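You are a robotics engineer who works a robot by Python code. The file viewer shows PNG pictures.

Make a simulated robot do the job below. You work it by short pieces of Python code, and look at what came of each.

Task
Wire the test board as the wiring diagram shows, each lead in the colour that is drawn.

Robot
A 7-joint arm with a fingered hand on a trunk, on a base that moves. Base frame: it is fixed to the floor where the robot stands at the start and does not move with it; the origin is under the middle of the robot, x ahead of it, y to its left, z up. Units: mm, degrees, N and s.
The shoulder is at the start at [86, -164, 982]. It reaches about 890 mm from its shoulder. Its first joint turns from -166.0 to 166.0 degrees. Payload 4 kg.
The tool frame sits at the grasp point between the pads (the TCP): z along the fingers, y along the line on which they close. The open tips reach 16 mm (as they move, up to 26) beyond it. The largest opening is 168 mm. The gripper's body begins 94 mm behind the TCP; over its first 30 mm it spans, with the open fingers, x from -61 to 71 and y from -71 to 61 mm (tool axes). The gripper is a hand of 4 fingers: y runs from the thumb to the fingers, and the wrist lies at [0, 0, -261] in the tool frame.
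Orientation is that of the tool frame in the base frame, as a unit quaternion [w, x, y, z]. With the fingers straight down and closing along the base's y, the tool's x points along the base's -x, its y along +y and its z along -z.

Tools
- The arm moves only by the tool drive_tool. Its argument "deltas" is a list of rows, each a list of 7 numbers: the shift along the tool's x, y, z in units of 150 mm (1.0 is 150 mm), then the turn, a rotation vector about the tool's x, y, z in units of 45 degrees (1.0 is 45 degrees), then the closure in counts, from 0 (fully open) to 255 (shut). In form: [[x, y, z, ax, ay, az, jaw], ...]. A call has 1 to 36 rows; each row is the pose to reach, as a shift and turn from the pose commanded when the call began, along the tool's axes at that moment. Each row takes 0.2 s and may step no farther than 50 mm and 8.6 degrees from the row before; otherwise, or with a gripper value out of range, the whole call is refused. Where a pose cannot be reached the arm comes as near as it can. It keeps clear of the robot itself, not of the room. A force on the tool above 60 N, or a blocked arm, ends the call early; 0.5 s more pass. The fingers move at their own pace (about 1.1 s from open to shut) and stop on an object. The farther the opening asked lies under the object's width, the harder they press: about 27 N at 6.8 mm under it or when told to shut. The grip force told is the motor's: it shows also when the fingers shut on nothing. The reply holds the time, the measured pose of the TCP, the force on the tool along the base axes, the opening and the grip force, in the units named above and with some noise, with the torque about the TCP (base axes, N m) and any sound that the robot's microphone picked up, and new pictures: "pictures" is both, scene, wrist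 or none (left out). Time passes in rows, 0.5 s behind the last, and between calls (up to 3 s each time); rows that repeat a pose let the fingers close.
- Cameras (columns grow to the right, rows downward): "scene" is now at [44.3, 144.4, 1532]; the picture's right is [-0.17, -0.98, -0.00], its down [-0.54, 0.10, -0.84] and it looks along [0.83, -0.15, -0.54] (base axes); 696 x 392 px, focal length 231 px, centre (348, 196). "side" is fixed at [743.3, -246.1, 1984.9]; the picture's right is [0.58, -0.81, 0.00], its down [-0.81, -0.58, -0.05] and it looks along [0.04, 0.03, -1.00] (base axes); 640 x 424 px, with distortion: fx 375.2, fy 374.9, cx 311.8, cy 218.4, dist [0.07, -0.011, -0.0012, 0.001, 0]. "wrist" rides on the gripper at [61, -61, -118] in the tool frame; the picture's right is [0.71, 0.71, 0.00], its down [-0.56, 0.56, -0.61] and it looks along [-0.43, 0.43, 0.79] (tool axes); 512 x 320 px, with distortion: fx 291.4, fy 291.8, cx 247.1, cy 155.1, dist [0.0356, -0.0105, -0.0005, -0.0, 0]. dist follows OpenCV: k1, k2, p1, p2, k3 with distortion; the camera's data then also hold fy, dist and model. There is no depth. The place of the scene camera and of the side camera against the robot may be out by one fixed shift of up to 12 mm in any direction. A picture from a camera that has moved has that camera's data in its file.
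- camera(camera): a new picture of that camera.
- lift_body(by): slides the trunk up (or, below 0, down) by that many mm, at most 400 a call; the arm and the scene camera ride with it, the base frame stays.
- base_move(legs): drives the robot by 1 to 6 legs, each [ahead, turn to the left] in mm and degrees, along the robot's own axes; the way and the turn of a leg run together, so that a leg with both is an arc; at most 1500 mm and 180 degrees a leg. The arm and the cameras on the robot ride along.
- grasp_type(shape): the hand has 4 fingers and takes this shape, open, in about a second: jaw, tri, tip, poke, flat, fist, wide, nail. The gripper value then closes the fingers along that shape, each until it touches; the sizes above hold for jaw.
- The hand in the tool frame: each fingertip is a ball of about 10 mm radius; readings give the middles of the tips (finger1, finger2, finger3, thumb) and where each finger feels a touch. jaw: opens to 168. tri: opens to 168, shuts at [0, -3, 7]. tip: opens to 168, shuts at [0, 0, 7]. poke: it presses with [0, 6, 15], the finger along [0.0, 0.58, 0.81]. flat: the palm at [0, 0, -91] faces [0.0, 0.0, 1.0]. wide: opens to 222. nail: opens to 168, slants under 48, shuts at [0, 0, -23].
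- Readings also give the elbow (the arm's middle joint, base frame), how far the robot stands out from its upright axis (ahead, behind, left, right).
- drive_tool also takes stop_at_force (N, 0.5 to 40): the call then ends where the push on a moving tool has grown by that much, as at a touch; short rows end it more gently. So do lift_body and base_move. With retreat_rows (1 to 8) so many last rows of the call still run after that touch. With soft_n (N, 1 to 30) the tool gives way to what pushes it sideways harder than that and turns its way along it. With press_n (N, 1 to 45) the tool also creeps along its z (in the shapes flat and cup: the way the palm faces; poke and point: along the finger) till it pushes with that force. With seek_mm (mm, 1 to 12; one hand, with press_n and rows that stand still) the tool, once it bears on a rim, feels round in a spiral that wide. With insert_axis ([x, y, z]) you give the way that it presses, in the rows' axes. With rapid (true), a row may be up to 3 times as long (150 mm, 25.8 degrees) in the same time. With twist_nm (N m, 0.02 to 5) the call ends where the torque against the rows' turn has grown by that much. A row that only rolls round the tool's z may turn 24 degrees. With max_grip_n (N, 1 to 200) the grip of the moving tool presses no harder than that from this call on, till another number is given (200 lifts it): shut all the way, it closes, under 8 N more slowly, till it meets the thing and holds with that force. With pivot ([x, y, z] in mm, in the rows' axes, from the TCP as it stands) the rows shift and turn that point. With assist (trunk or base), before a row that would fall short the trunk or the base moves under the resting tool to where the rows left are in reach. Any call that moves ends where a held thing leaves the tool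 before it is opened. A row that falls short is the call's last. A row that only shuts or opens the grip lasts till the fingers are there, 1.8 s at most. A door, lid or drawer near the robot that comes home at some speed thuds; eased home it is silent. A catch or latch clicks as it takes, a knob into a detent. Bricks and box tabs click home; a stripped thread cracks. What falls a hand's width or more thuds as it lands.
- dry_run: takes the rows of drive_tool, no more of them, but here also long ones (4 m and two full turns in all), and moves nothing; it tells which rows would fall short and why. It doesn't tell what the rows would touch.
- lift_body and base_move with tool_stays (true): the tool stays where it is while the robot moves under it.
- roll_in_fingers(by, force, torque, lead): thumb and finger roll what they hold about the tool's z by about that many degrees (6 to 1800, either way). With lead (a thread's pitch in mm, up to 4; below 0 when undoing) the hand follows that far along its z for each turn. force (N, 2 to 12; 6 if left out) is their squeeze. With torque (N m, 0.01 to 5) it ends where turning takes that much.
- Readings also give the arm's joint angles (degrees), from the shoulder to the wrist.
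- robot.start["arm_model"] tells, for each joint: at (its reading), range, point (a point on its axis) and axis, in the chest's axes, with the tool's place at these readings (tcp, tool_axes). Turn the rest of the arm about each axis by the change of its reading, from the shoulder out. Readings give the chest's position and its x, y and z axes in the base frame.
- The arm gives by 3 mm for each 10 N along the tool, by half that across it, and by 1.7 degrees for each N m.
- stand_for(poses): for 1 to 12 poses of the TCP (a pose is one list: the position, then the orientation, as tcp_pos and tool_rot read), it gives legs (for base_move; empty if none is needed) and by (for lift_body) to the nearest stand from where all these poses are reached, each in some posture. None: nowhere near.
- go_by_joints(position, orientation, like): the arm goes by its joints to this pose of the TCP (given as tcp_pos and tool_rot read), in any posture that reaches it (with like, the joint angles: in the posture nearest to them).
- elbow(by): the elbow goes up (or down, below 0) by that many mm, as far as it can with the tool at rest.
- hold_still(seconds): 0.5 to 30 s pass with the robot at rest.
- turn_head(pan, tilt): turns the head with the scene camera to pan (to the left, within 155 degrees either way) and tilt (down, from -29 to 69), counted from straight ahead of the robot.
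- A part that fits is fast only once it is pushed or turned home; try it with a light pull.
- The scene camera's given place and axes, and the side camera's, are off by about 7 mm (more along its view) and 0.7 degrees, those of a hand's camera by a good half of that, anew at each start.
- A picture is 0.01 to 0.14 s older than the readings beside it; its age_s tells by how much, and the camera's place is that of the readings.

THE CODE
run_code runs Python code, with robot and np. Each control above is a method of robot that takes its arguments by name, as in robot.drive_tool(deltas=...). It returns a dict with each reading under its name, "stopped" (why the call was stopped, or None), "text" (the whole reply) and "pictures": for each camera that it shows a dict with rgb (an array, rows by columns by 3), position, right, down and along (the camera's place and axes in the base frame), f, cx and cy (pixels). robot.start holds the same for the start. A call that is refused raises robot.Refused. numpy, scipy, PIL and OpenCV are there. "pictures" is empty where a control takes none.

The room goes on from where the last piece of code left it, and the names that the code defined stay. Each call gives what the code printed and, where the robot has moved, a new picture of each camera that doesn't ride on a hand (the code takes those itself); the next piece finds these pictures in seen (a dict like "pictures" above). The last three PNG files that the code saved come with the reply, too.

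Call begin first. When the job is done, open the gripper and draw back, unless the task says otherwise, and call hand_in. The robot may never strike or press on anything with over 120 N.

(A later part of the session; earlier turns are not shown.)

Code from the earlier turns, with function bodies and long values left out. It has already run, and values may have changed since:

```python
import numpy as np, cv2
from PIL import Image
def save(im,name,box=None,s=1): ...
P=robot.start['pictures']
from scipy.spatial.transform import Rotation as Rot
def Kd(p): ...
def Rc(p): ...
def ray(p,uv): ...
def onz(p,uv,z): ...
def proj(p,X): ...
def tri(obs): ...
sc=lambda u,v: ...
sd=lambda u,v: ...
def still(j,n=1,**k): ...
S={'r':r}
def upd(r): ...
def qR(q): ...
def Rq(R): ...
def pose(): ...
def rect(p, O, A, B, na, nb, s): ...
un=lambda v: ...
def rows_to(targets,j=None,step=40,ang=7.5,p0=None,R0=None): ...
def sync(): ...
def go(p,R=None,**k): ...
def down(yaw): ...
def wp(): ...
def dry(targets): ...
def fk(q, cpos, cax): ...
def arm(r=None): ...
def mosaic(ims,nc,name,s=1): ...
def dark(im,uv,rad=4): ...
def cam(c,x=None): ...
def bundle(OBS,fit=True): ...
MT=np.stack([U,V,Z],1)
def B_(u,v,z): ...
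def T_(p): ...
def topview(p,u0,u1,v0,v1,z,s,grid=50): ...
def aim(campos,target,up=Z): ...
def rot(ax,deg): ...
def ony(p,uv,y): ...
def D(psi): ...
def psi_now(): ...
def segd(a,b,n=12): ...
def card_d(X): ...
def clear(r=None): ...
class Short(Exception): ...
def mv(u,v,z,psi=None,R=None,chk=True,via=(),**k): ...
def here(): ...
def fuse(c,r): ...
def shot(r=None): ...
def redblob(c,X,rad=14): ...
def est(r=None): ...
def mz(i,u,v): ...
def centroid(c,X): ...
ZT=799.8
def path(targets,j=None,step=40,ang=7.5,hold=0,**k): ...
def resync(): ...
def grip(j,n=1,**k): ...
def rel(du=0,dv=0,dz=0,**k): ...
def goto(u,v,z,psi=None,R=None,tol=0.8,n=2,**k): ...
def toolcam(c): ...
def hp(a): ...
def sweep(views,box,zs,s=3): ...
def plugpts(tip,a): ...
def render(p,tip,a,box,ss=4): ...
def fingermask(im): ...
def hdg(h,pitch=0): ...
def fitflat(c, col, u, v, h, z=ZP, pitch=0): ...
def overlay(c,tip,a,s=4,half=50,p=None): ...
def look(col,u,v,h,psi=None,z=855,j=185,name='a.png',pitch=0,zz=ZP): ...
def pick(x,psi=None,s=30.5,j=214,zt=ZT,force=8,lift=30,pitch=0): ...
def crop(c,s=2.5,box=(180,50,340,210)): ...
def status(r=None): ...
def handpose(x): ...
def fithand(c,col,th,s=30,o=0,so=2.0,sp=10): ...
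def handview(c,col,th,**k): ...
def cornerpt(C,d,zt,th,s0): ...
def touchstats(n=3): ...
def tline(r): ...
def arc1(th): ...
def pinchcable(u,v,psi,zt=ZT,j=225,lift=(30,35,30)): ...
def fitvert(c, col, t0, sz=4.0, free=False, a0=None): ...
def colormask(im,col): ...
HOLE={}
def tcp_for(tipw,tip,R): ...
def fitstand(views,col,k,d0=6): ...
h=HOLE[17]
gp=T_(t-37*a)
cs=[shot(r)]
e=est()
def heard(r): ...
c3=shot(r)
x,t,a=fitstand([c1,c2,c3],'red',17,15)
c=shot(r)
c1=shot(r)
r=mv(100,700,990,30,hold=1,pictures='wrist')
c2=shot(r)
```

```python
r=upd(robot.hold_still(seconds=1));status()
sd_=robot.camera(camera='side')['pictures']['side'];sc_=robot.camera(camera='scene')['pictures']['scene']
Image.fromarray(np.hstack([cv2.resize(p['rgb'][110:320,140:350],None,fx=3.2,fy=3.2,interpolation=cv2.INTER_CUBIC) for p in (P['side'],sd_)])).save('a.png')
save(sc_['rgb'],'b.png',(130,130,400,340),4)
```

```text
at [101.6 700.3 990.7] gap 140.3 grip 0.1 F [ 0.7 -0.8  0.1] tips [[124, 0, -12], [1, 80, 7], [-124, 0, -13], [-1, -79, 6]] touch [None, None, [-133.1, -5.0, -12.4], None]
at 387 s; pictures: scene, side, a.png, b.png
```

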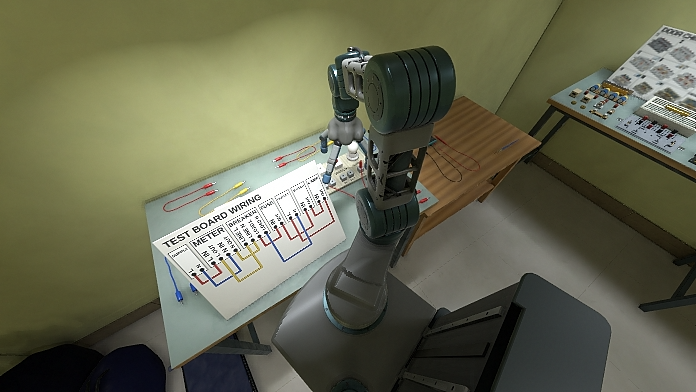

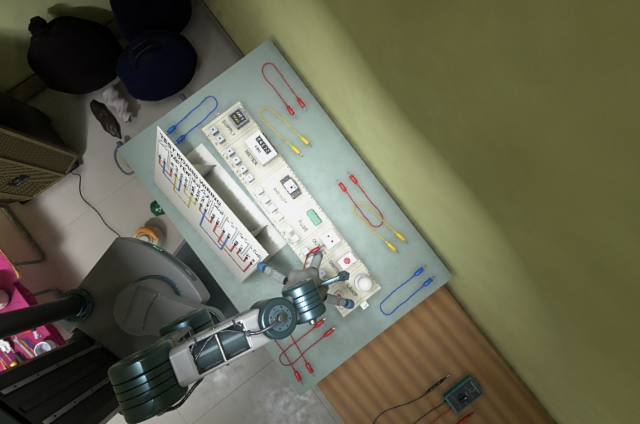

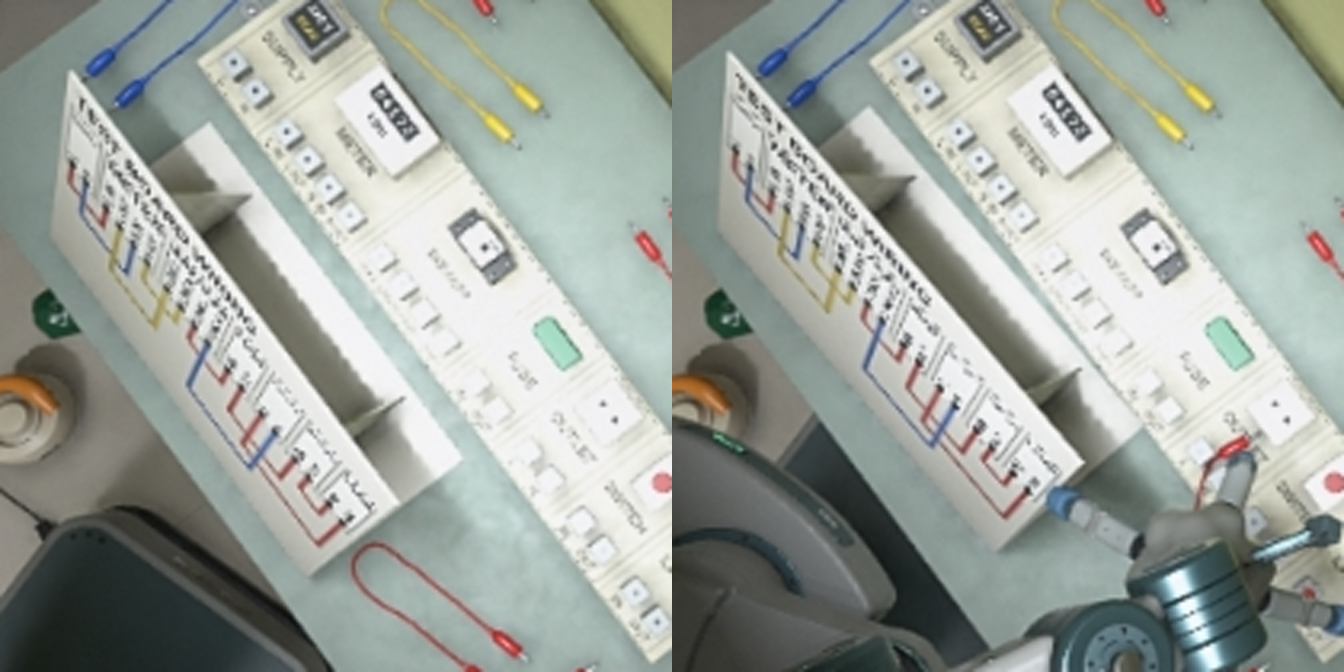

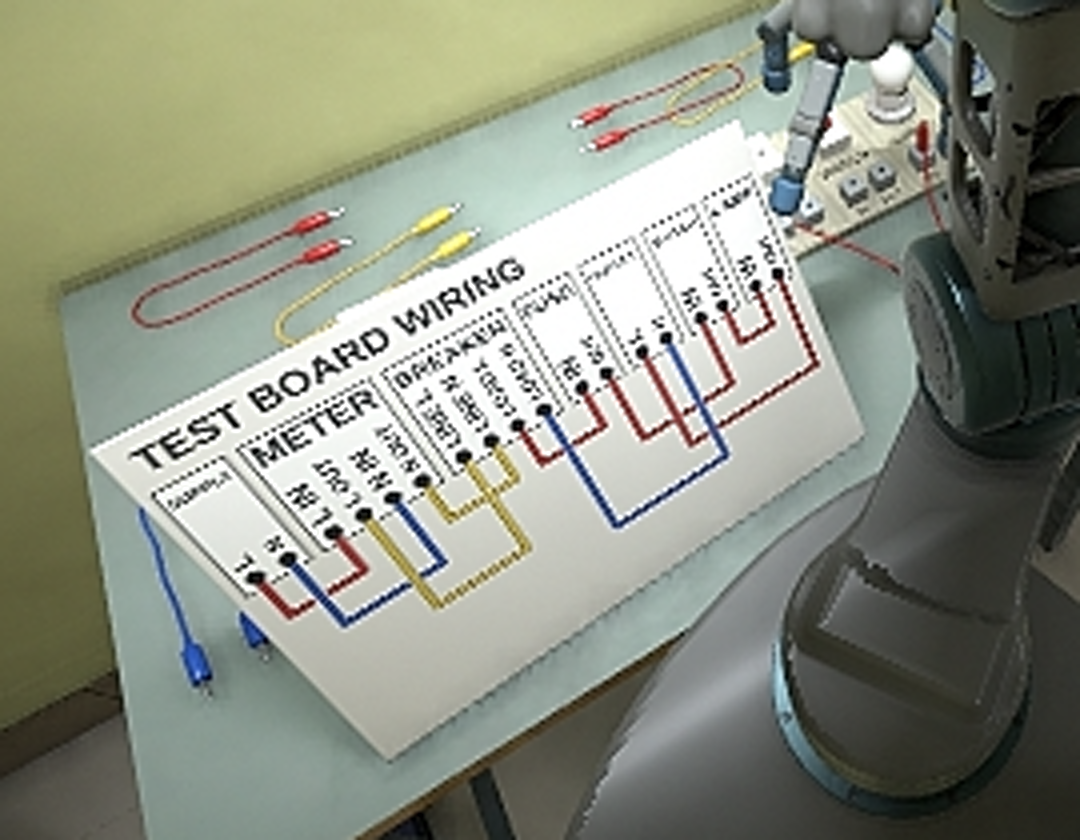

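```python
r=mv(170,710,990,30,step=10);status()
sd_=robot.camera(camera='side')['pictures']['side']
# side camera correction from known socket tops
Image.fromarray(np.vstack([topview(p,-560,60,470,730,801,2,50) for p in (P['side'],sd_)])).save('a.png')
Image.fromarray(np.vstack([topview(p,-480,60,590,730,1067,2,50) for p in (P['side'],sd_)])).save('b.png')
```

```text
at [170.6 709.5 988.9] gap 140.3 grip 0.1 F [0.8 0.9 0. ] tips [[124, 0, -12], [1, 80, 7], [-124, 0, -13], [-1, -79, 6]] touch None
at 389 s; pictures: scene, side, a.png, b.png
```

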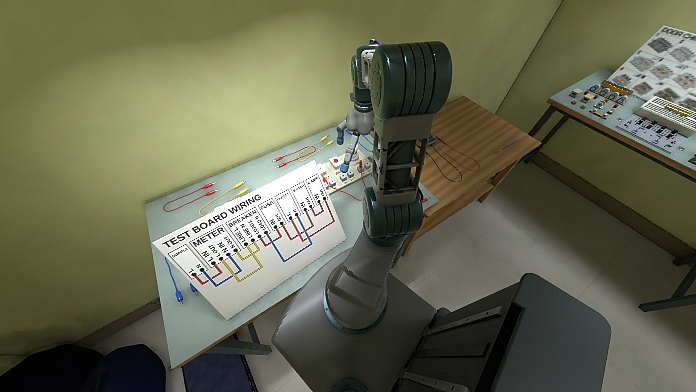

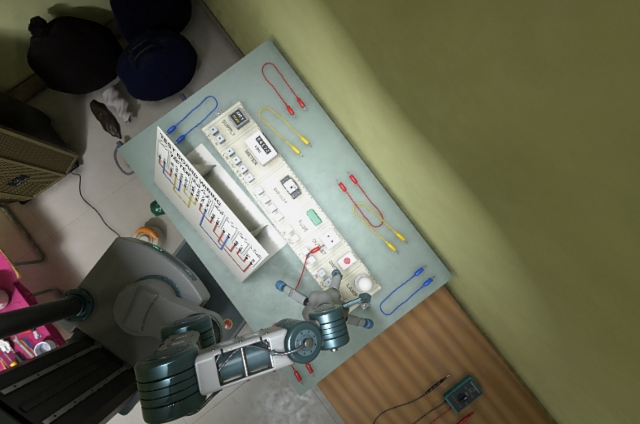

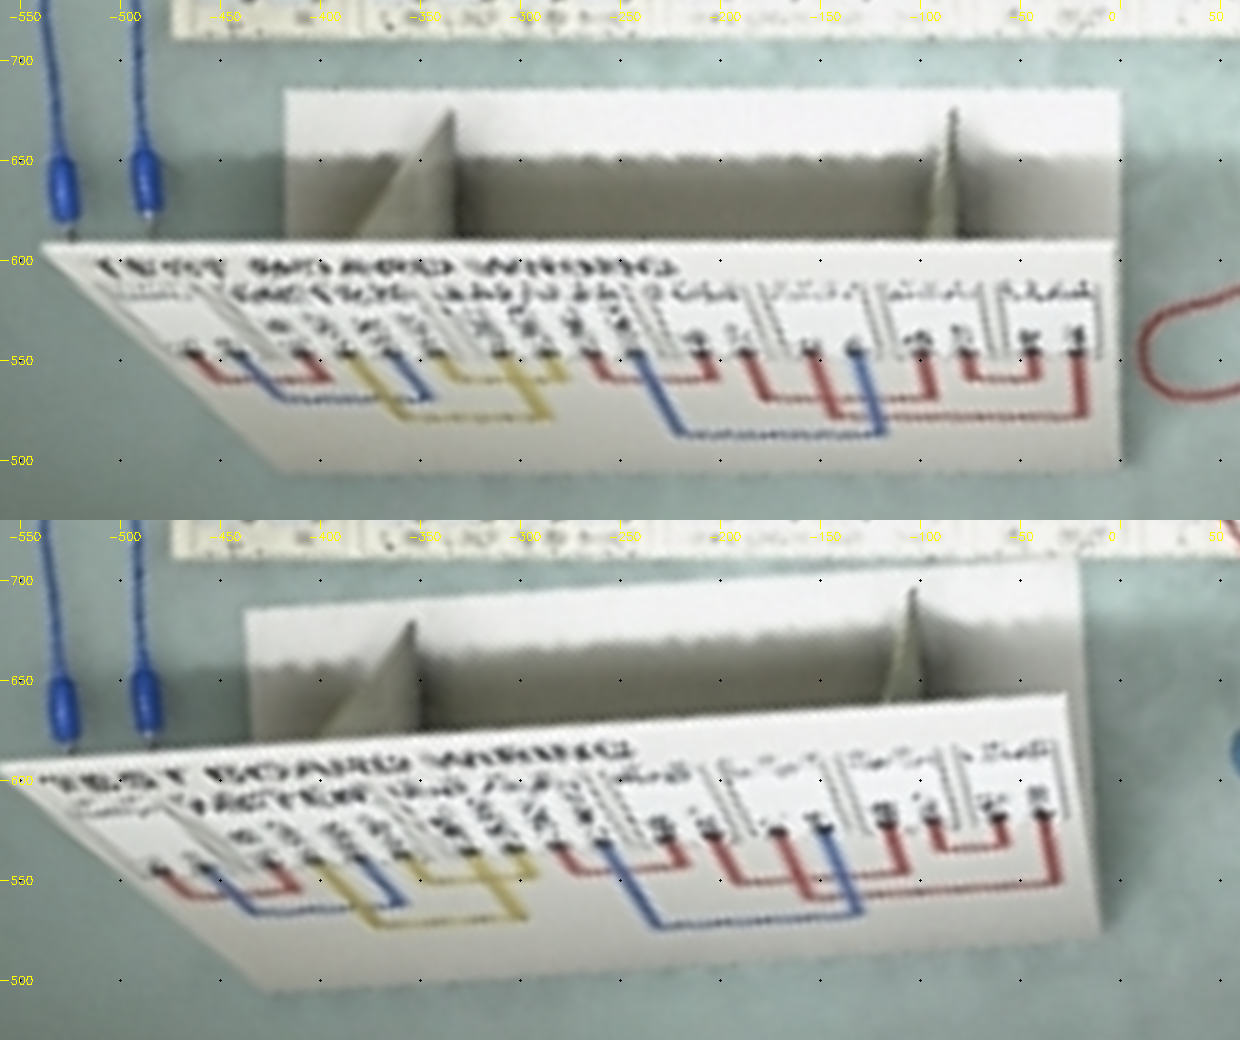

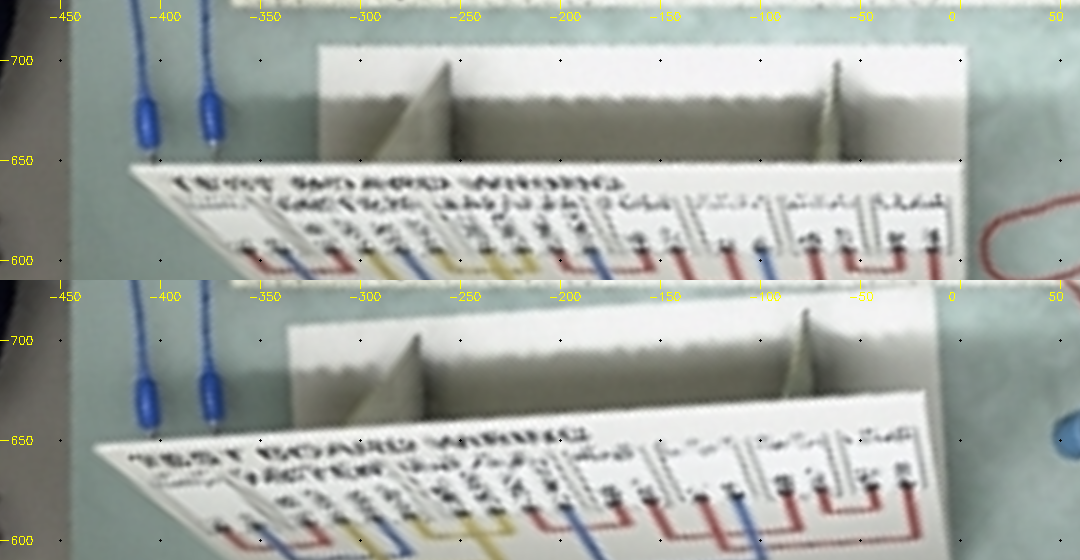

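```python
CARD={'c':np.array([-10.,528.]),'ang':3.6}   # front right corner, turn
def card_local(X):
    a=np.radians(CARD['ang']);d=X[:,:2]-CARD['c'];return np.c_[d[:,0]*np.cos(a)+d[:,1]*np.sin(a),-d[:,0]*np.sin(a)+d[:,1]*np.cos(a),X[:,2]]
def boxd(X,lo,hi):
    q=np.maximum(np.array(lo)-X,X-np.array(hi));return np.linalg.norm(np.maximum(q,0),axis=1)+np.minimum(q.max(1),0)
def seg2(Pts,a,b):
    a,b=np.array(a,float),np.array(b,float);d=b-a;t=np.clip((Pts-a)@d/(d@d),0,1);return np.linalg.norm(Pts-a-t[:,None]*d,axis=1)
def card_d(X):
    L=card_local(np.atleast_2d(X));du=np.maximum(0,np.maximum(-418-L[:,0],L[:,0]-1))
    d=np.hypot(seg2(L[:,1:],(2,802),(153,1068))-3,du)
    for gu in (-83,-334):
        n=un([1,0.27]);e=np.maximum((L[:,1]-180)*n[0]+(L[:,2]-803)*n[1],0) # gusset's free edge, taken steep
        inside=np.maximum(e,np.maximum(L[:,2]-1010,0));d=np.minimum(d,np.hypot(inside,np.maximum(abs(L[:,0]-gu)-3,0))+1000*(L[:,1]<0))
    return d
BOXES={'board':((-468,712,790),(267,865,816)),'outlet':((24,806,810),(72.5,856,840.5)),'switch':((114,806,810),(153,857,846)),
 'fuse':((-64,812,810),(-5,848,846)),'breaker':((-192,808,810),(-115,850,860)),'meter':((-358,797,810),(-256,857,860)),'supply':((-448,800,810),(-392,852,850)),'wall':((-900,1066,0),(900,1200,2500))}
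PLUGGED={17:'red'}
def obst(X):
    o={'card':card_d(X),'table':boxd(X,(-572,468,770),(372,1060,ZT))}
    for k,(lo,hi) in BOXES.items():o[k]=boxd(X,lo,hi)
    o['lamp']=np.minimum(seg2(X,(216,831,816),(216,831,876))-23,np.hypot(np.maximum(np.hypot(X[:,0]-216,X[:,1]-831)-29,0),np.maximum(X[:,2]-835,0)))
    o['blocks']=np.min([boxd(X,h-[11,11,30],h+[11,11,0]) for h in HOLE.values()],0)
    for k in PLUGGED:o['plug%d'%k]=seg2(X,HOLE[k],HOLE[k]+[0,0,40])-6.5
    return o
def chain(pts,r,n=4):
    pts=np.array(pts,float);Pn=np.vstack([segd(pts[i],pts[i+1],n) for i in range(len(pts)-1)]);return np.c_[Pn,np.full(len(Pn),r)]
def handmodel(j,droop):
    g=max(168*(1-j/255),0)/2+9;parts={}
    kn=(46+(g-13)*0.47,-36-(g-13)*0.12)
    for s,nm in ((1,'f2'),(-1,'thumb')):
        parts[nm+'tip']=np.array([[0,s*g,6.5,10.5]])
        parts[nm]=np.vstack([chain([(0,s*(g+6),-2),(0,s*kn[0],kn[1])],10.5),chain([(0,s*kn[0],kn[1]),(0,s*46,-105)],13.5)])
    for s,nm in ((1,'f1'),(-1,'f3')):
        L=[]
        if droop in (0,2):L+=[chain([(s*124,0,-12),(s*98,0,-55)],11.5),chain([(s*98,0,-55),(s*48,0,-105)],13)]
        if droop in (1,2):L+=[chain([(s*98,0,5),(s*86,0,-45)],11.5),chain([(s*86,0,-45),(s*48,0,-105)],13)]
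        parts[nm]=np.vstack(L)
    t=np.linspace(0,2*np.pi,12,endpoint=False)
    parts['palm']=np.vstack([np.c_[42*np.cos(t),42*np.sin(t),np.full(12,z),np.full(12,24)] for z in (-115,-135)])
    parts['cam']=np.array([[64,-64,-128,24]]);parts['wrist']=np.vstack([chain([(0,0,-155),(0,0,-225)],40),[[0,0,-261,58]]])
    return parts
def check(p,R,j=None,droop=0,skip=()):
    parts=handmodel(S['j'] if j is None else j,droop);out=[]
    names=sum([[k]*len(v) for k,v in parts.items()],[]);A=np.vstack(list(parts.values()))
    X=T_(np.array(p)+A[:,:3]@R.T)
    for k,d in obst(X).items():
        d=d-A[:,3]
        for i in np.argsort(d):
            if not any((s[0] in ('*',names[i]) or (s[0]=='tips' and names[i].endswith('tip'))) and s[1] in ('*',k) for s in skip):
                out.append((round(float(d[i]),1),names[i],k));break
    return sorted(out)
def ck(u,v,z,psi,j=None,droop=0,skip=(),n=3): return check(B_(u,v,z),D(psi),j,droop,skip)[:n]
def drooping(): return 2 if abs(S['r']['fingertips'][0][0])<120 or S['r']['grip_force']>2 else 0
def checkpath(tg,j,skip,margin):
    rows,_,_=rows_to(tg,j,12,5);worst=(1e9,)
    for row in rows:
        p=S['cp']+S['cR']@np.array(row[:3])*150;R=S['cR']@Rot.from_rotvec(np.radians(np.array(row[3:6])*45)).as_matrix()
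        for jj in {S['j'],S['j'] if j is None else j}:
            for d,part,o in check(p,R,jj,drooping(),skip):
                m=d-(margin if o in ('card','lamp','wall') else 0)
                if m<worst[0]:worst=(m,part,o,T_(p))
    return worst
def mv(u,v,z,psi=None,R=None,chk=True,via=(),skip=(),margin=8,**k):
    if psi is not None:R=D(psi)
    tg=[(B_(*w[:3]),D(w[3]) if len(w)>3 else None) for w in via]+[(B_(u,v,z),R)]
    if chk:
        w=checkpath(tg,k.get('j'),skip,margin)
        if w[0]<0: raise Short('would touch: '+str(w))
        t=dry(tg)
        if not t.startswith('every row'): raise Short(t[:330])
    r=path(tg,**k)
    if r['stopped'] and 'stop_at_force' not in k: raise Short(r['stopped'])
    cl=clear()
    if min(cl['j2'],cl['up'],cl['fore'])<10: print('  !! arm near card',cl)
    return r
def rel(du=0,dv=0,dz=0,chk=False,**k):
    return mv(*(here()+[du,dv,dz]),chk=chk,**k)
print(ck(101.6,700.3,990.7,30,40),ck(255,767.6,842.6,45,240,1,skip=[('tips','*')]))
print(ck(-5,785,968,75,215,n=4),ck(-5,765,968,75,215,n=4))
```

```text
[(-1.1, 'f3', 'card'), (107.7, 'f1', 'plug17'), (109.8, 'f1', 'lamp')] [(-5.2, 'thumb', 'lamp'), (12.1, 'thumb', 'blocks'), (14.1, 'f3', 'board')]
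[(15.2, 'f3', 'card'), (106.9, 'thumbtip', 'fuse'), (113.7, 'f2tip', 'outlet'), (115.0, 'f2tip', 'blocks')] [(-2.2, 'f3', 'card'), (112.1, 'thumbtip', 'fuse'), (113.1, 'f2tip', 'blocks'), (119.4, 'f2tip', 'outlet')]
at 389 s; pictures: none, as the robot has not moved
```

```python
grip(215)
mv(150,800,968,75);goto(-5,790,968,75,step=20)
r=mv(-5,755,968,75,step=4,stop_at_force=5,chk=False,hold=2);status()
def cardview(name='a.png'):
    sd_=robot.camera(camera='side')['pictures']['side']
    Image.fromarray(topview(sd_,-560,60,470,730,801,2,50)).save(name)
cardview()
```

```text
at [ -4.6 753.4 967.5] gap 25.5 grip 0.1 F [ 0.1  0.5 -0.3] tips [[124, 0, -14], [1, 23, 7], [-124, 0, -13], [0, -23, 7]] touch [None, None, [-129.7, 6.5, -19.9], None]
at 400 s; pictures: scene, side, a.png
```

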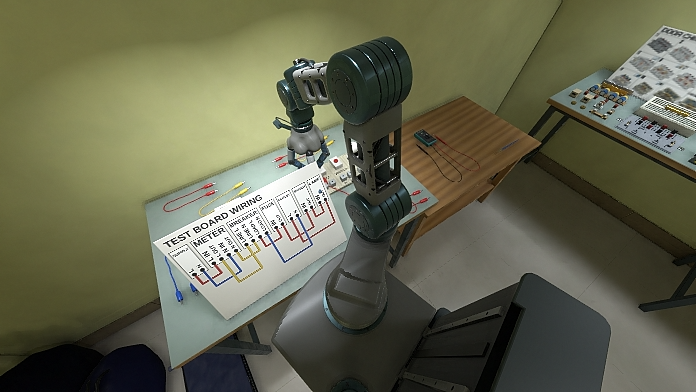

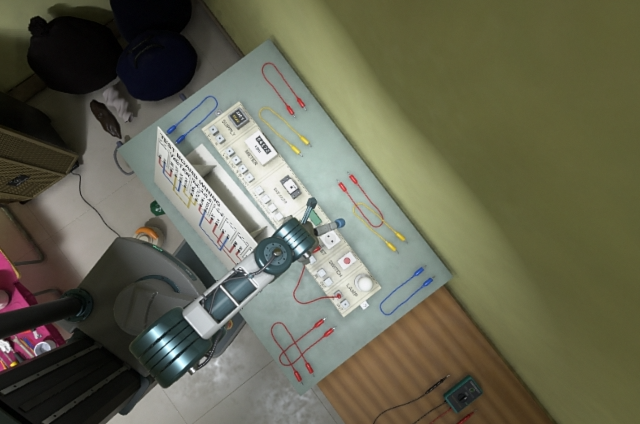

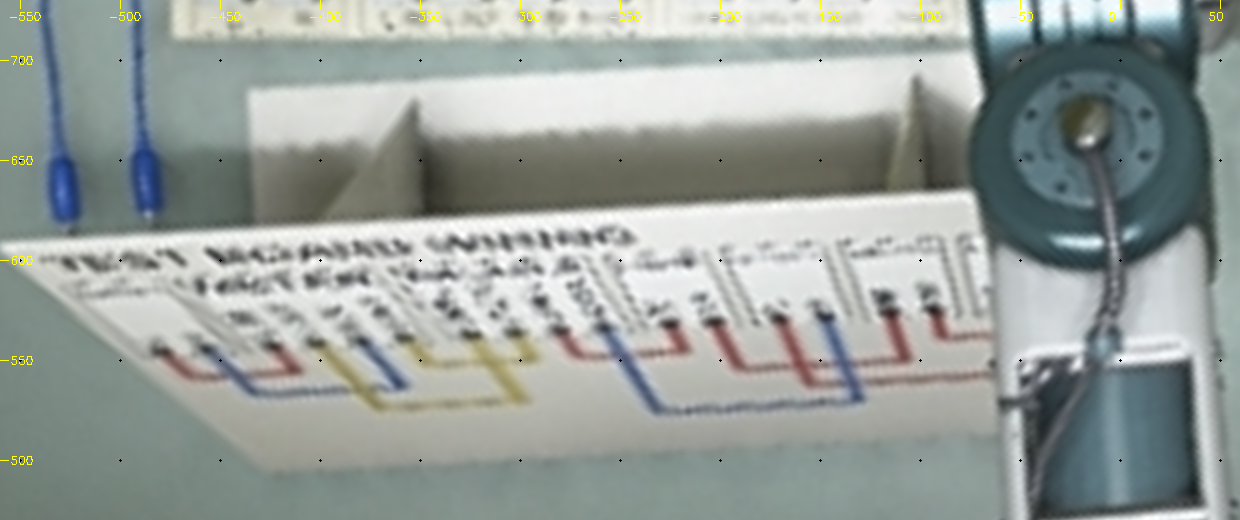

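```python
r=rel(du=5,dv=-24,step=3,stop_at_force=5,hold=2);status();print(clear())
rel(dv=40,step=10)
CARD.update(c=np.array([-10.,499.]),ang=0.0)
mv(150,790,968,90)
cardview()
```

```text
at [  0.6 729.9 967.4] gap 25.5 grip 0.1 F [-0.3  0.1  0.1] tips [[124, 0, -14], [1, 23, 7], [-123, 0, -11], [0, -23, 7]] touch None 
{'j2': 108, 'up': 183, 'fore': 118, 'hand': -10}
at 405 s; pictures: scene, side, a.png
```

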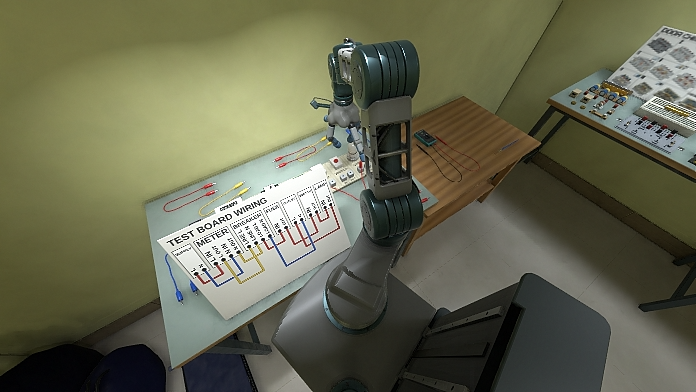

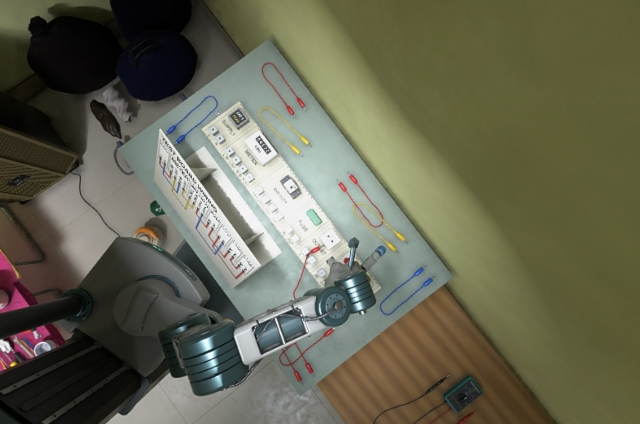

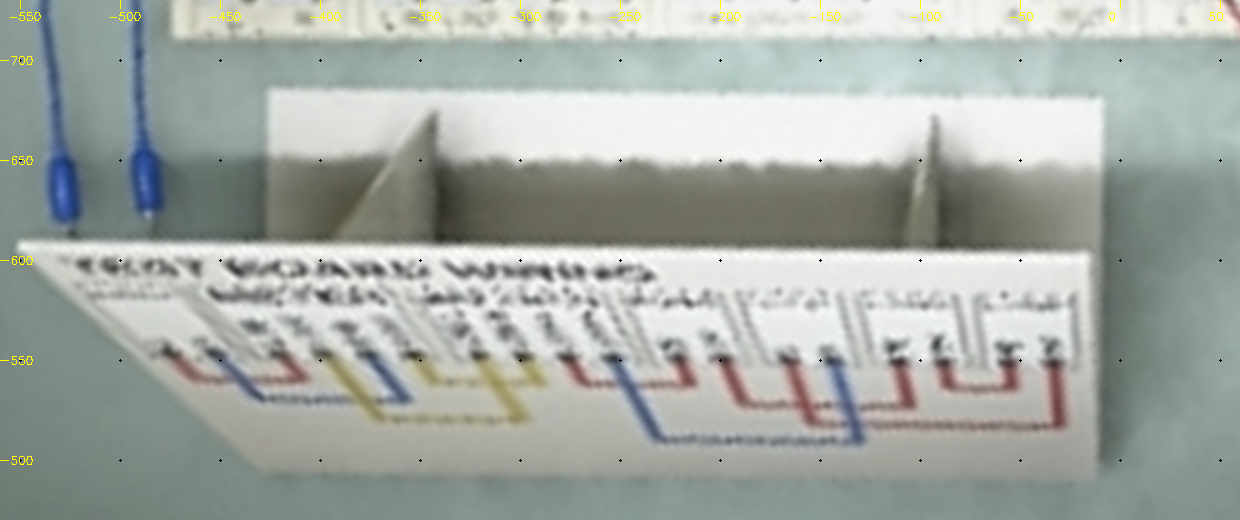

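```python
CARD.update(c=np.array([-11.,495.]),ang=0.0)
TIPS=[('tips','table'),('tips','board')]
print(ck(112,648,817.5,145,225,0,TIPS,4))
mv(150,720,960,145)
r=mv(112,648,875,145,j=200,hold=2,step=20,pictures='wrist');c=shot(r)
Image.fromarray(topview(c,40,190,600,740,802,5,10)).save('a.png')
```

```text
[(2.0, 'f1', 'board'), (8.2, 'f1', 'blocks'), (9.2, 'thumb', 'table'), (30.8, 'cam', 'card')]
at 409 s; pictures: scene, side, a.png
```

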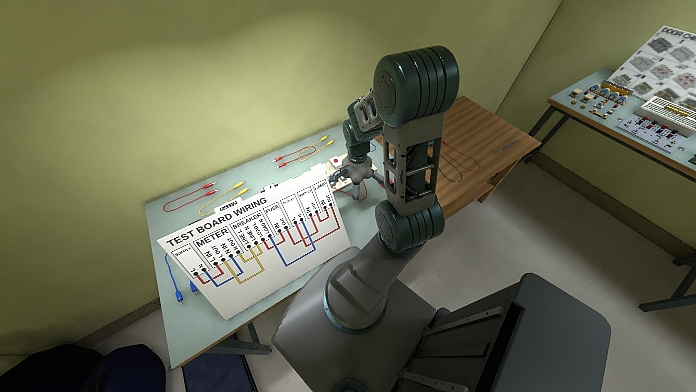

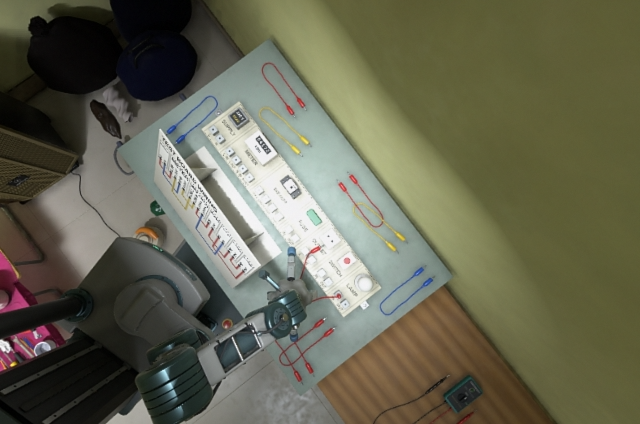

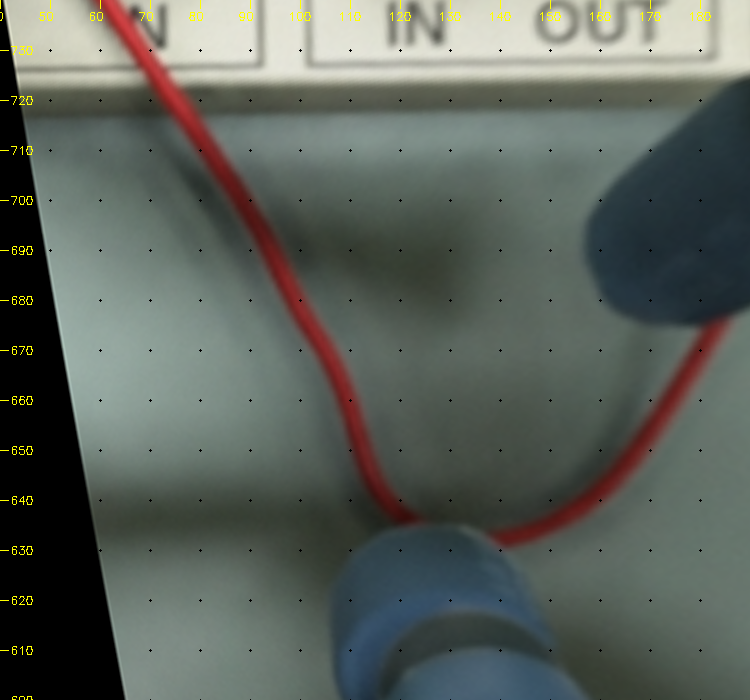

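```python
def pinchcable(u,v,psi,zt=ZT,j=225,lift=25,skip=()):
    goto(u,v,zt+28,psi,j=j,step=10,hold=1,skip=TIPS+list(skip))
    r=mv(u,v,zt+12,chk=False,step=3,stop_at_force=3)
    if est()[2]>zt+22: status();raise Short('early')
    r=grip(255,3,max_grip_n=200,press_n=3)
    resync();r=rel(dz=lift,step=6,pictures='wrist')
    resync();status();return shot(r)
cs=[pinchcable(115,643,145)]
for p in [(110,660,890),(110,680,940),(125,690,1000)]:
    r=mv(*p,145,step=8,pictures='wrist',skip=[('*','blocks'),('*','board')]);cs.append(shot(r))
mosaic([c['rgb'] for c in cs],2,'a.png',1.3)
```

```text
stopped: stopped in row 6: the force on the tool changed by as much as was asked; the commanded pose now lies on the ro | at [116.1 643.8 818.1] F [0.6 1.3 1.1]
at [114.1 641.8 842.9] gap 0.1 grip 26.6 F [-0.1  0.1 -0.1] tips [[99, 0, 4], [0, 7, 6], [-99, 0, 5], [0, -6, 5]] touch None
at 421 s; pictures: scene, side, a.png
```

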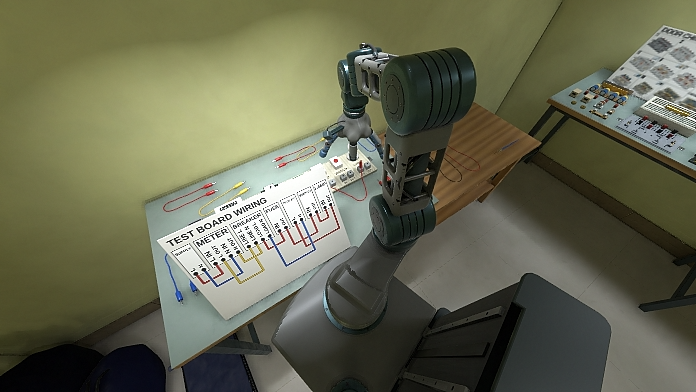

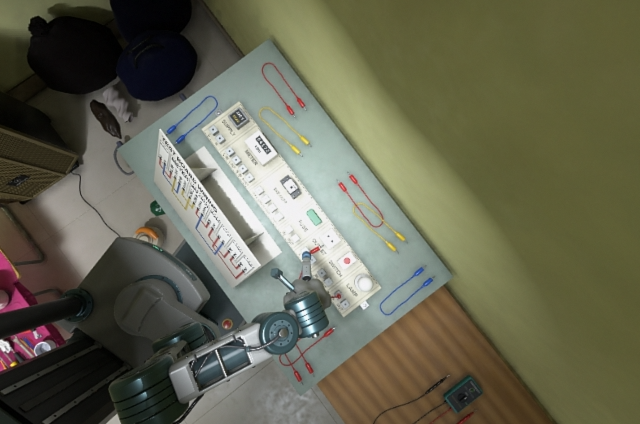

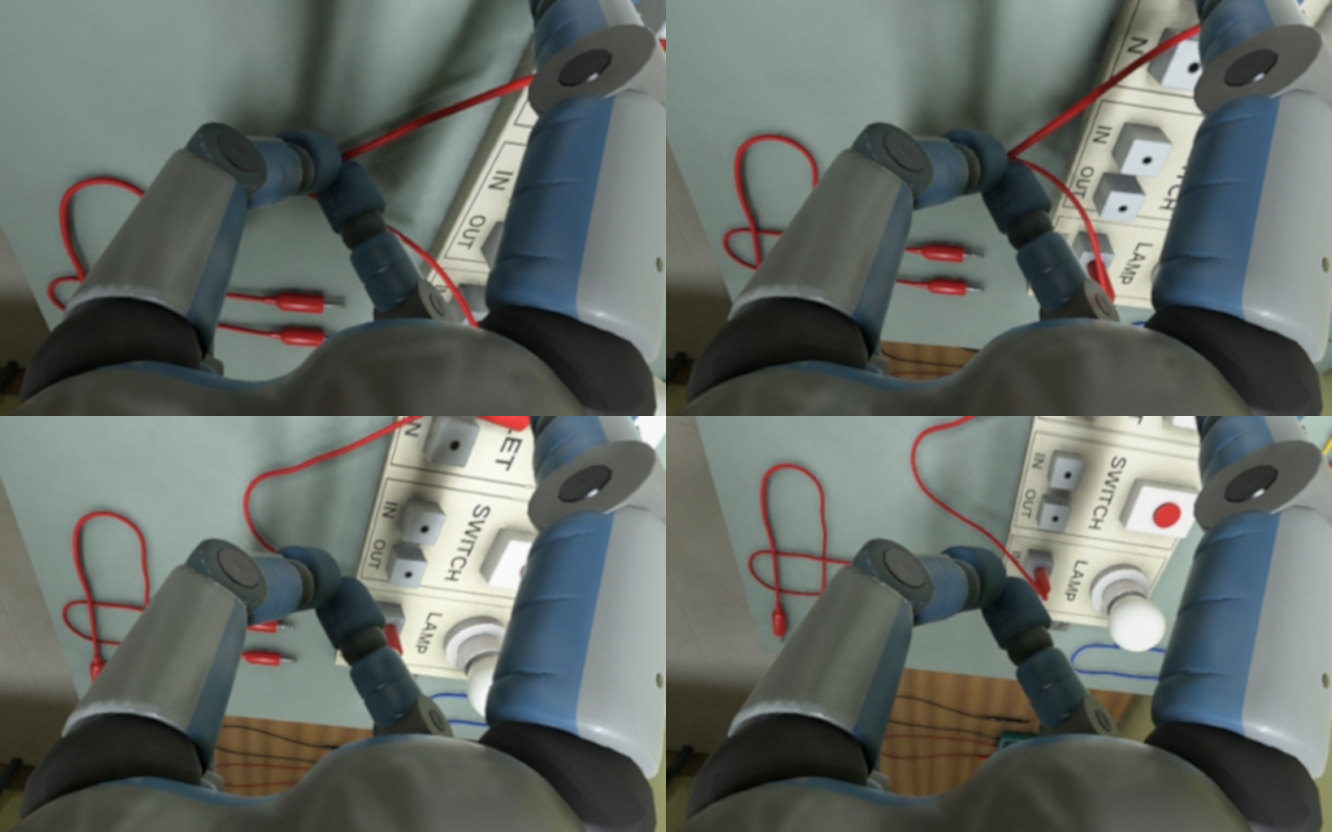

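```python
import matplotlib;matplotlib.use('Agg');import matplotlib.pyplot as plt
```

```text
Traceback (most recent call last):
  File "code72", line 2, in <module>
    import matplotlib;matplotlib.use('Agg');import matplotlib.pyplot as plt
    ^^^^^^^^^^^^^^^^^
ModuleNotFoundError: No module named 'matplotlib'
at 421 s; pictures: none, as the robot has not moved
```

```python
_hm_tip=handmodel
S['shape']='tip'
def handmodel(j,droop):
    parts=_hm_tip(j,droop)
    if S['shape']=='jaw':
        for a,b in (('f1','f2'),('f3','thumb')):
            for suf in ('','tip'):
                q=parts[b+suf].copy();q[:,[0,1]]=q[:,[1,0]];parts[a+suf]=q
    return parts
def shape(s):
    r=upd(robot.grasp_type(shape=s));S['shape']=s;S['j']=0;return r
CLEARP=np.zeros((320,512),np.uint8);cv2.fillPoly(CLEARP,[np.array([(113,0),(398,0),(398,70),(382,130),(376,200),(168,200),(135,185),(113,90)])],1)
def carve(views,col,box,zr=(800,900),st=2.,thr=.5,name='a.png',s=3,bg=None):
    u0,u1,v0,v1=box;us=np.arange(u0,u1,st);vs=np.arange(v0,v1,st);zs=np.arange(zr[0]+1.5,zr[1],st)
    G=np.stack(np.meshgrid(us,vs,zs,indexing='ij'),-1).reshape(-1,3);Wd=G@MT.T
    sc=np.ones(len(G));nv=np.zeros(len(G));sm=np.zeros(len(G))
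    for c in views:
        M=cv2.GaussianBlur(colormask(c['rgb'],col),(0,0),.8);K,d=Kd(c);Xc=(Wd-c['position'])@Rc(c);x=Xc[:,0]/Xc[:,2];y=Xc[:,1]/Xc[:,2];r2=x*x+y*y;f=1+d[0]*r2+d[1]*r2*r2
        px=np.round(K[0,0]*x*f+K[0,2]).astype(int);py=np.round(K[1,1]*y*f+K[1,2]).astype(int)
        ok=(px>=0)&(px<512)&(py>=0)&(py<320)&(r2<2);ok[ok]=CLEARP[py[ok],px[ok]]>0
        m=np.ones(len(G));m[ok]=M[py[ok],px[ok]];sc=np.minimum(sc,m);nv+=ok;sm+=m*ok
    keep=(sc>thr)&(nv>=min(3,len(views)));Pn=G[keep]
    im=topview(bg or views[0],u0,u1,v0,v1,803,s,50);im=(im*.6).astype(np.uint8)
    for p in Pn[np.argsort(Pn[:,2])]:
        cc=cv2.applyColorMap(np.uint8([[np.clip((p[2]-zr[0])/(zr[1]-zr[0])*255,0,255)]]),cv2.COLORMAP_JET)[0,0][::-1]
        cv2.circle(im,(int((p[0]-u0)*s),int((v1-p[1])*s)),2,tuple(map(int,cc)),-1)
    lab=[]
    for p in Pn:
        if all(np.linalg.norm(p[:2]-q[:2])>22 for q in lab):
            q=Pn[np.linalg.norm(Pn[:,:2]-p[:2],axis=1)<3].mean(0);lab.append(q)
            cv2.putText(im,'%d,%d,%d'%tuple(np.round(q)),(int((q[0]-u0)*s)+7,int((v1-q[1])*s)),0,.4,(255,255,255),1)
    Image.fromarray(im).save(name);return Pn
resync();shape('jaw')
vs_=[]
for p in [(120,690,980,145),(125,700,960,215),(125,700,960,60)]:
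    if abs(p[3]-psi_now()%360)>150: mv(*p[:3],(p[3]+psi_now()%360)/2)
    r=mv(*p,hold=1,pictures='wrist');vs_.append(shot(r))
Pn=carve(vs_,'red',(10,240,590,810))
```

```text
at 431 s; pictures: scene, side, a.png
```

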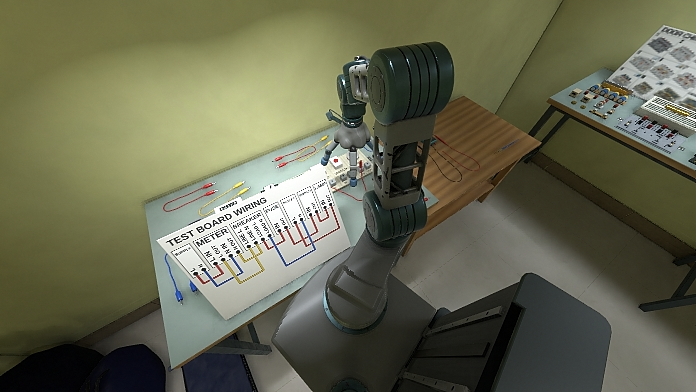

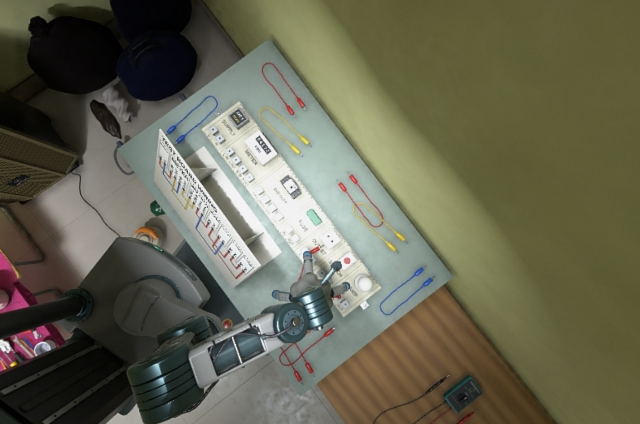

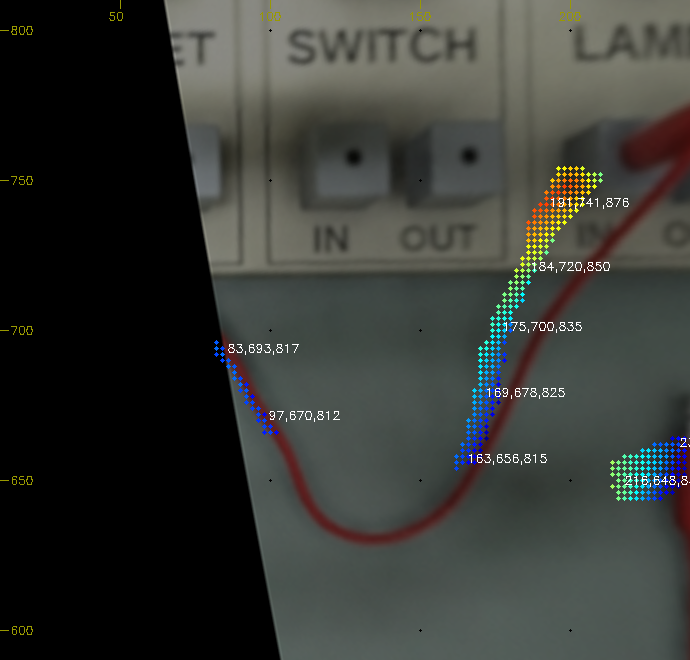

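```python
grip(212)
goto(91,680,850,77,step=20)
r=goto(91,680,819,77,step=5,skip=TIPS,stop_at_force=3,pictures='wrist');status();cs=[shot(r)]
r=grip(255,4,max_grip_n=200,pictures='wrist');status();cs.append(shot(r))
for p in [(88,690,860),(90,700,910),(100,700,950),(110,700,990)]:
    r=mv(*p,77,step=8,pictures='wrist',skip=TIPS);cs.append(shot(r))
status()
mosaic([c['rgb'][:240,60:450] for c in cs],3,'a.png',1.2)
```

```text
Traceback (most recent call last):
  File "code74", line 4, in <module>
    r=goto(91,680,819,77,step=5,skip=TIPS,stop_at_force=3,pictures='wrist');status();cs=[shot(r)]
  File "code17", line 3, in goto
    r=mv(u,v,z,psi,R,**k)
  File "code67", line 69, in mv
    if w[0]<0: raise Short('would touch: '+str(w))
               ^^^^^^^^^^^^^^^^^^^^^^^^^^^^^^^^^^^
Short: would touch: (-4.3, 'f1', 'board', array([ 91., 680., 819.]))
at 437 s; pictures: scene, side
```

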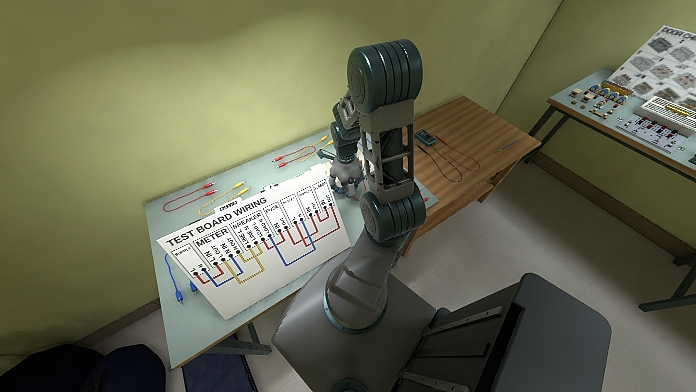

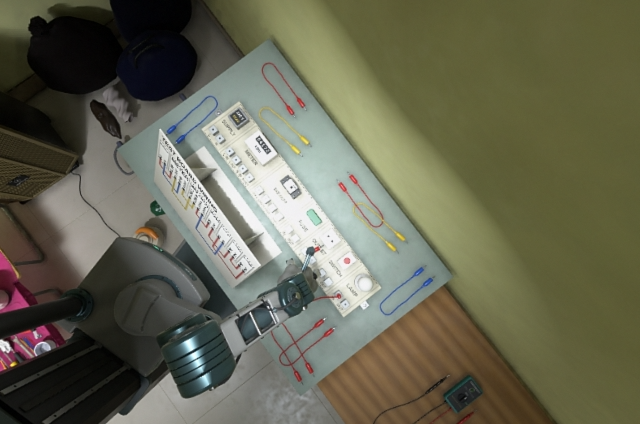

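```python
BOXES['board']=((-468,716.3,790),(267,863,816))
_obst=obst
def obst(X):
    o=_obst(X);Y=X.copy();Y[:,1]-=0.0122*X[:,0];o['board']=boxd(Y,*BOXES['board']);return o
goto(93,677,835,77,step=10)
r=mv(93,677,819,77,step=5,skip=TIPS,stop_at_force=3,pictures='wrist');status();cs=[shot(r)]
r=grip(255,4,max_grip_n=200,pictures='wrist');status();cs.append(shot(r))
for p in [(88,690,860),(90,700,910),(100,700,950),(110,700,990)]:
    r=mv(*p,77,step=8,pictures='wrist',skip=TIPS);cs.append(shot(r))
status()
mosaic([c['rgb'][:240,60:450] for c in cs],3,'a.png',1.2)
```

```text
at [ 94.  676.8 818. ] gap 29.2 grip 0.0 F [-0.6  0.  -0.6] tips [[24, 1, 7], [0, 24, 7], [-24, 0, 6], [0, -25, 6]] touch None 
at [ 94.2 678.4 819.3] gap 0.1 grip 27.4 F [0.6 0.6 2.8] tips [[10, 0, 8], [0, 10, 9], [-11, 0, 8], [0, -12, 7]] touch None 
at [109.2 701.7 988.3] gap 0.1 grip 27.0 F [-0.2 -0.2 -0.2] tips [[9, -1, 8], [0, 10, 9], [-11, 0, 8], [-1, -12, 6]] touch None
at 448 s; pictures: scene, side, a.png
```

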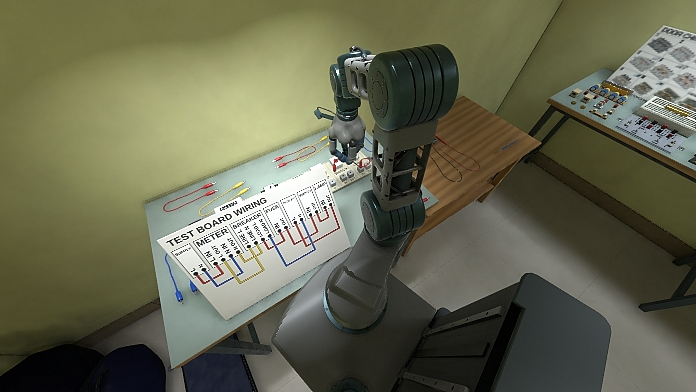

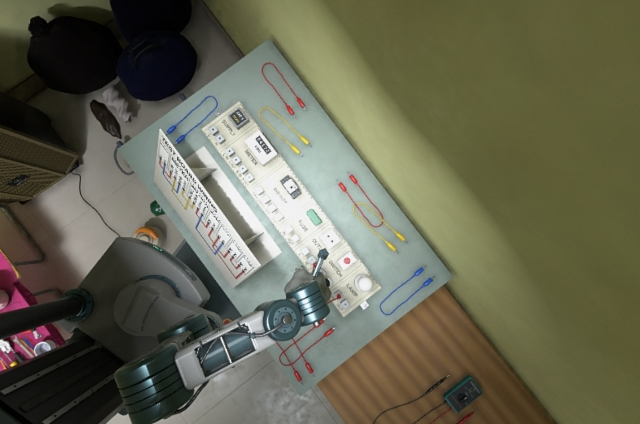

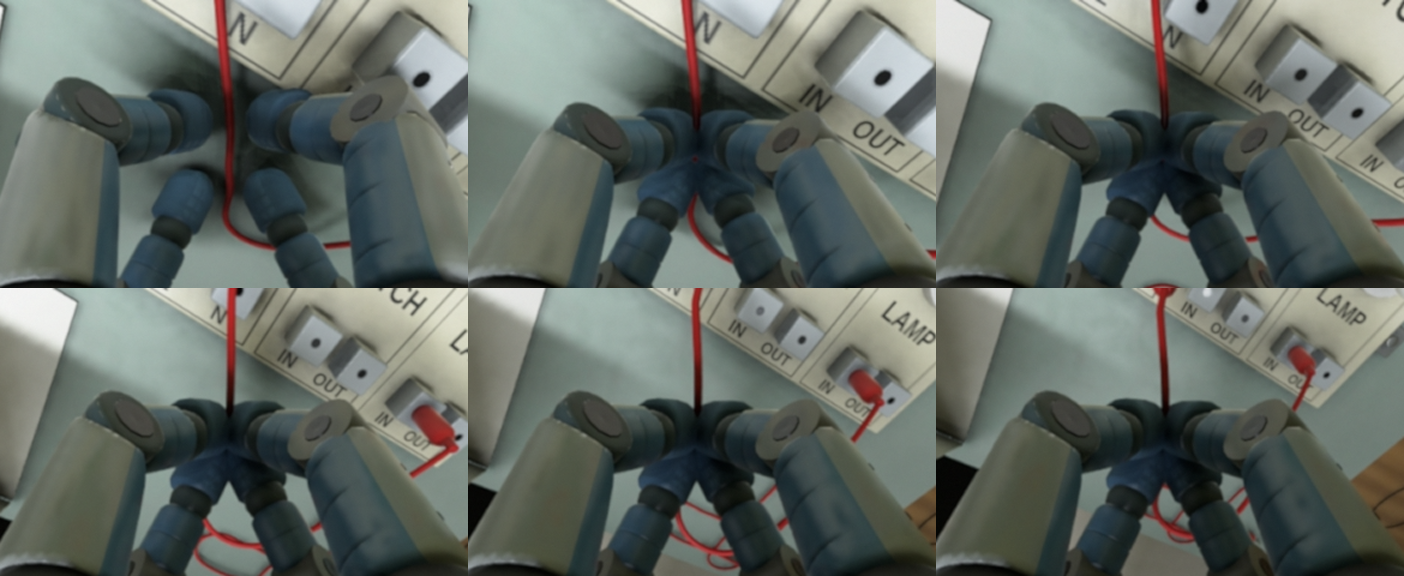

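```python
def zoomat(p,X,half,s):
    uv=proj(p,B_(*X))[0].astype(int);H_,W_=p['rgb'].shape[:2];x0=int(np.clip(uv[0]-half,0,W_-2*half));y0=int(np.clip(uv[1]-half,0,H_-2*half))
    return cv2.resize(p['rgb'][y0:y0+2*half,x0:x0+2*half],None,fx=s,fy=s,interpolation=cv2.INTER_CUBIC),(x0,y0)
r=upd(robot.turn_head(pan=20,tilt=58));sc_=r['pictures']['scene'];sd_=robot.camera(camera='side')['pictures']['side']
a,o1=zoomat(sc_,(80,740,910),90,3.5);b,o2=zoomat(sd_,(80,740,910),45,7);print(o1,o2)
Image.fromarray(np.hstack([a,b])).save('a.png')
```

```text
(472, 166) (268, 220)
at 450 s; pictures: scene, side, a.png
```

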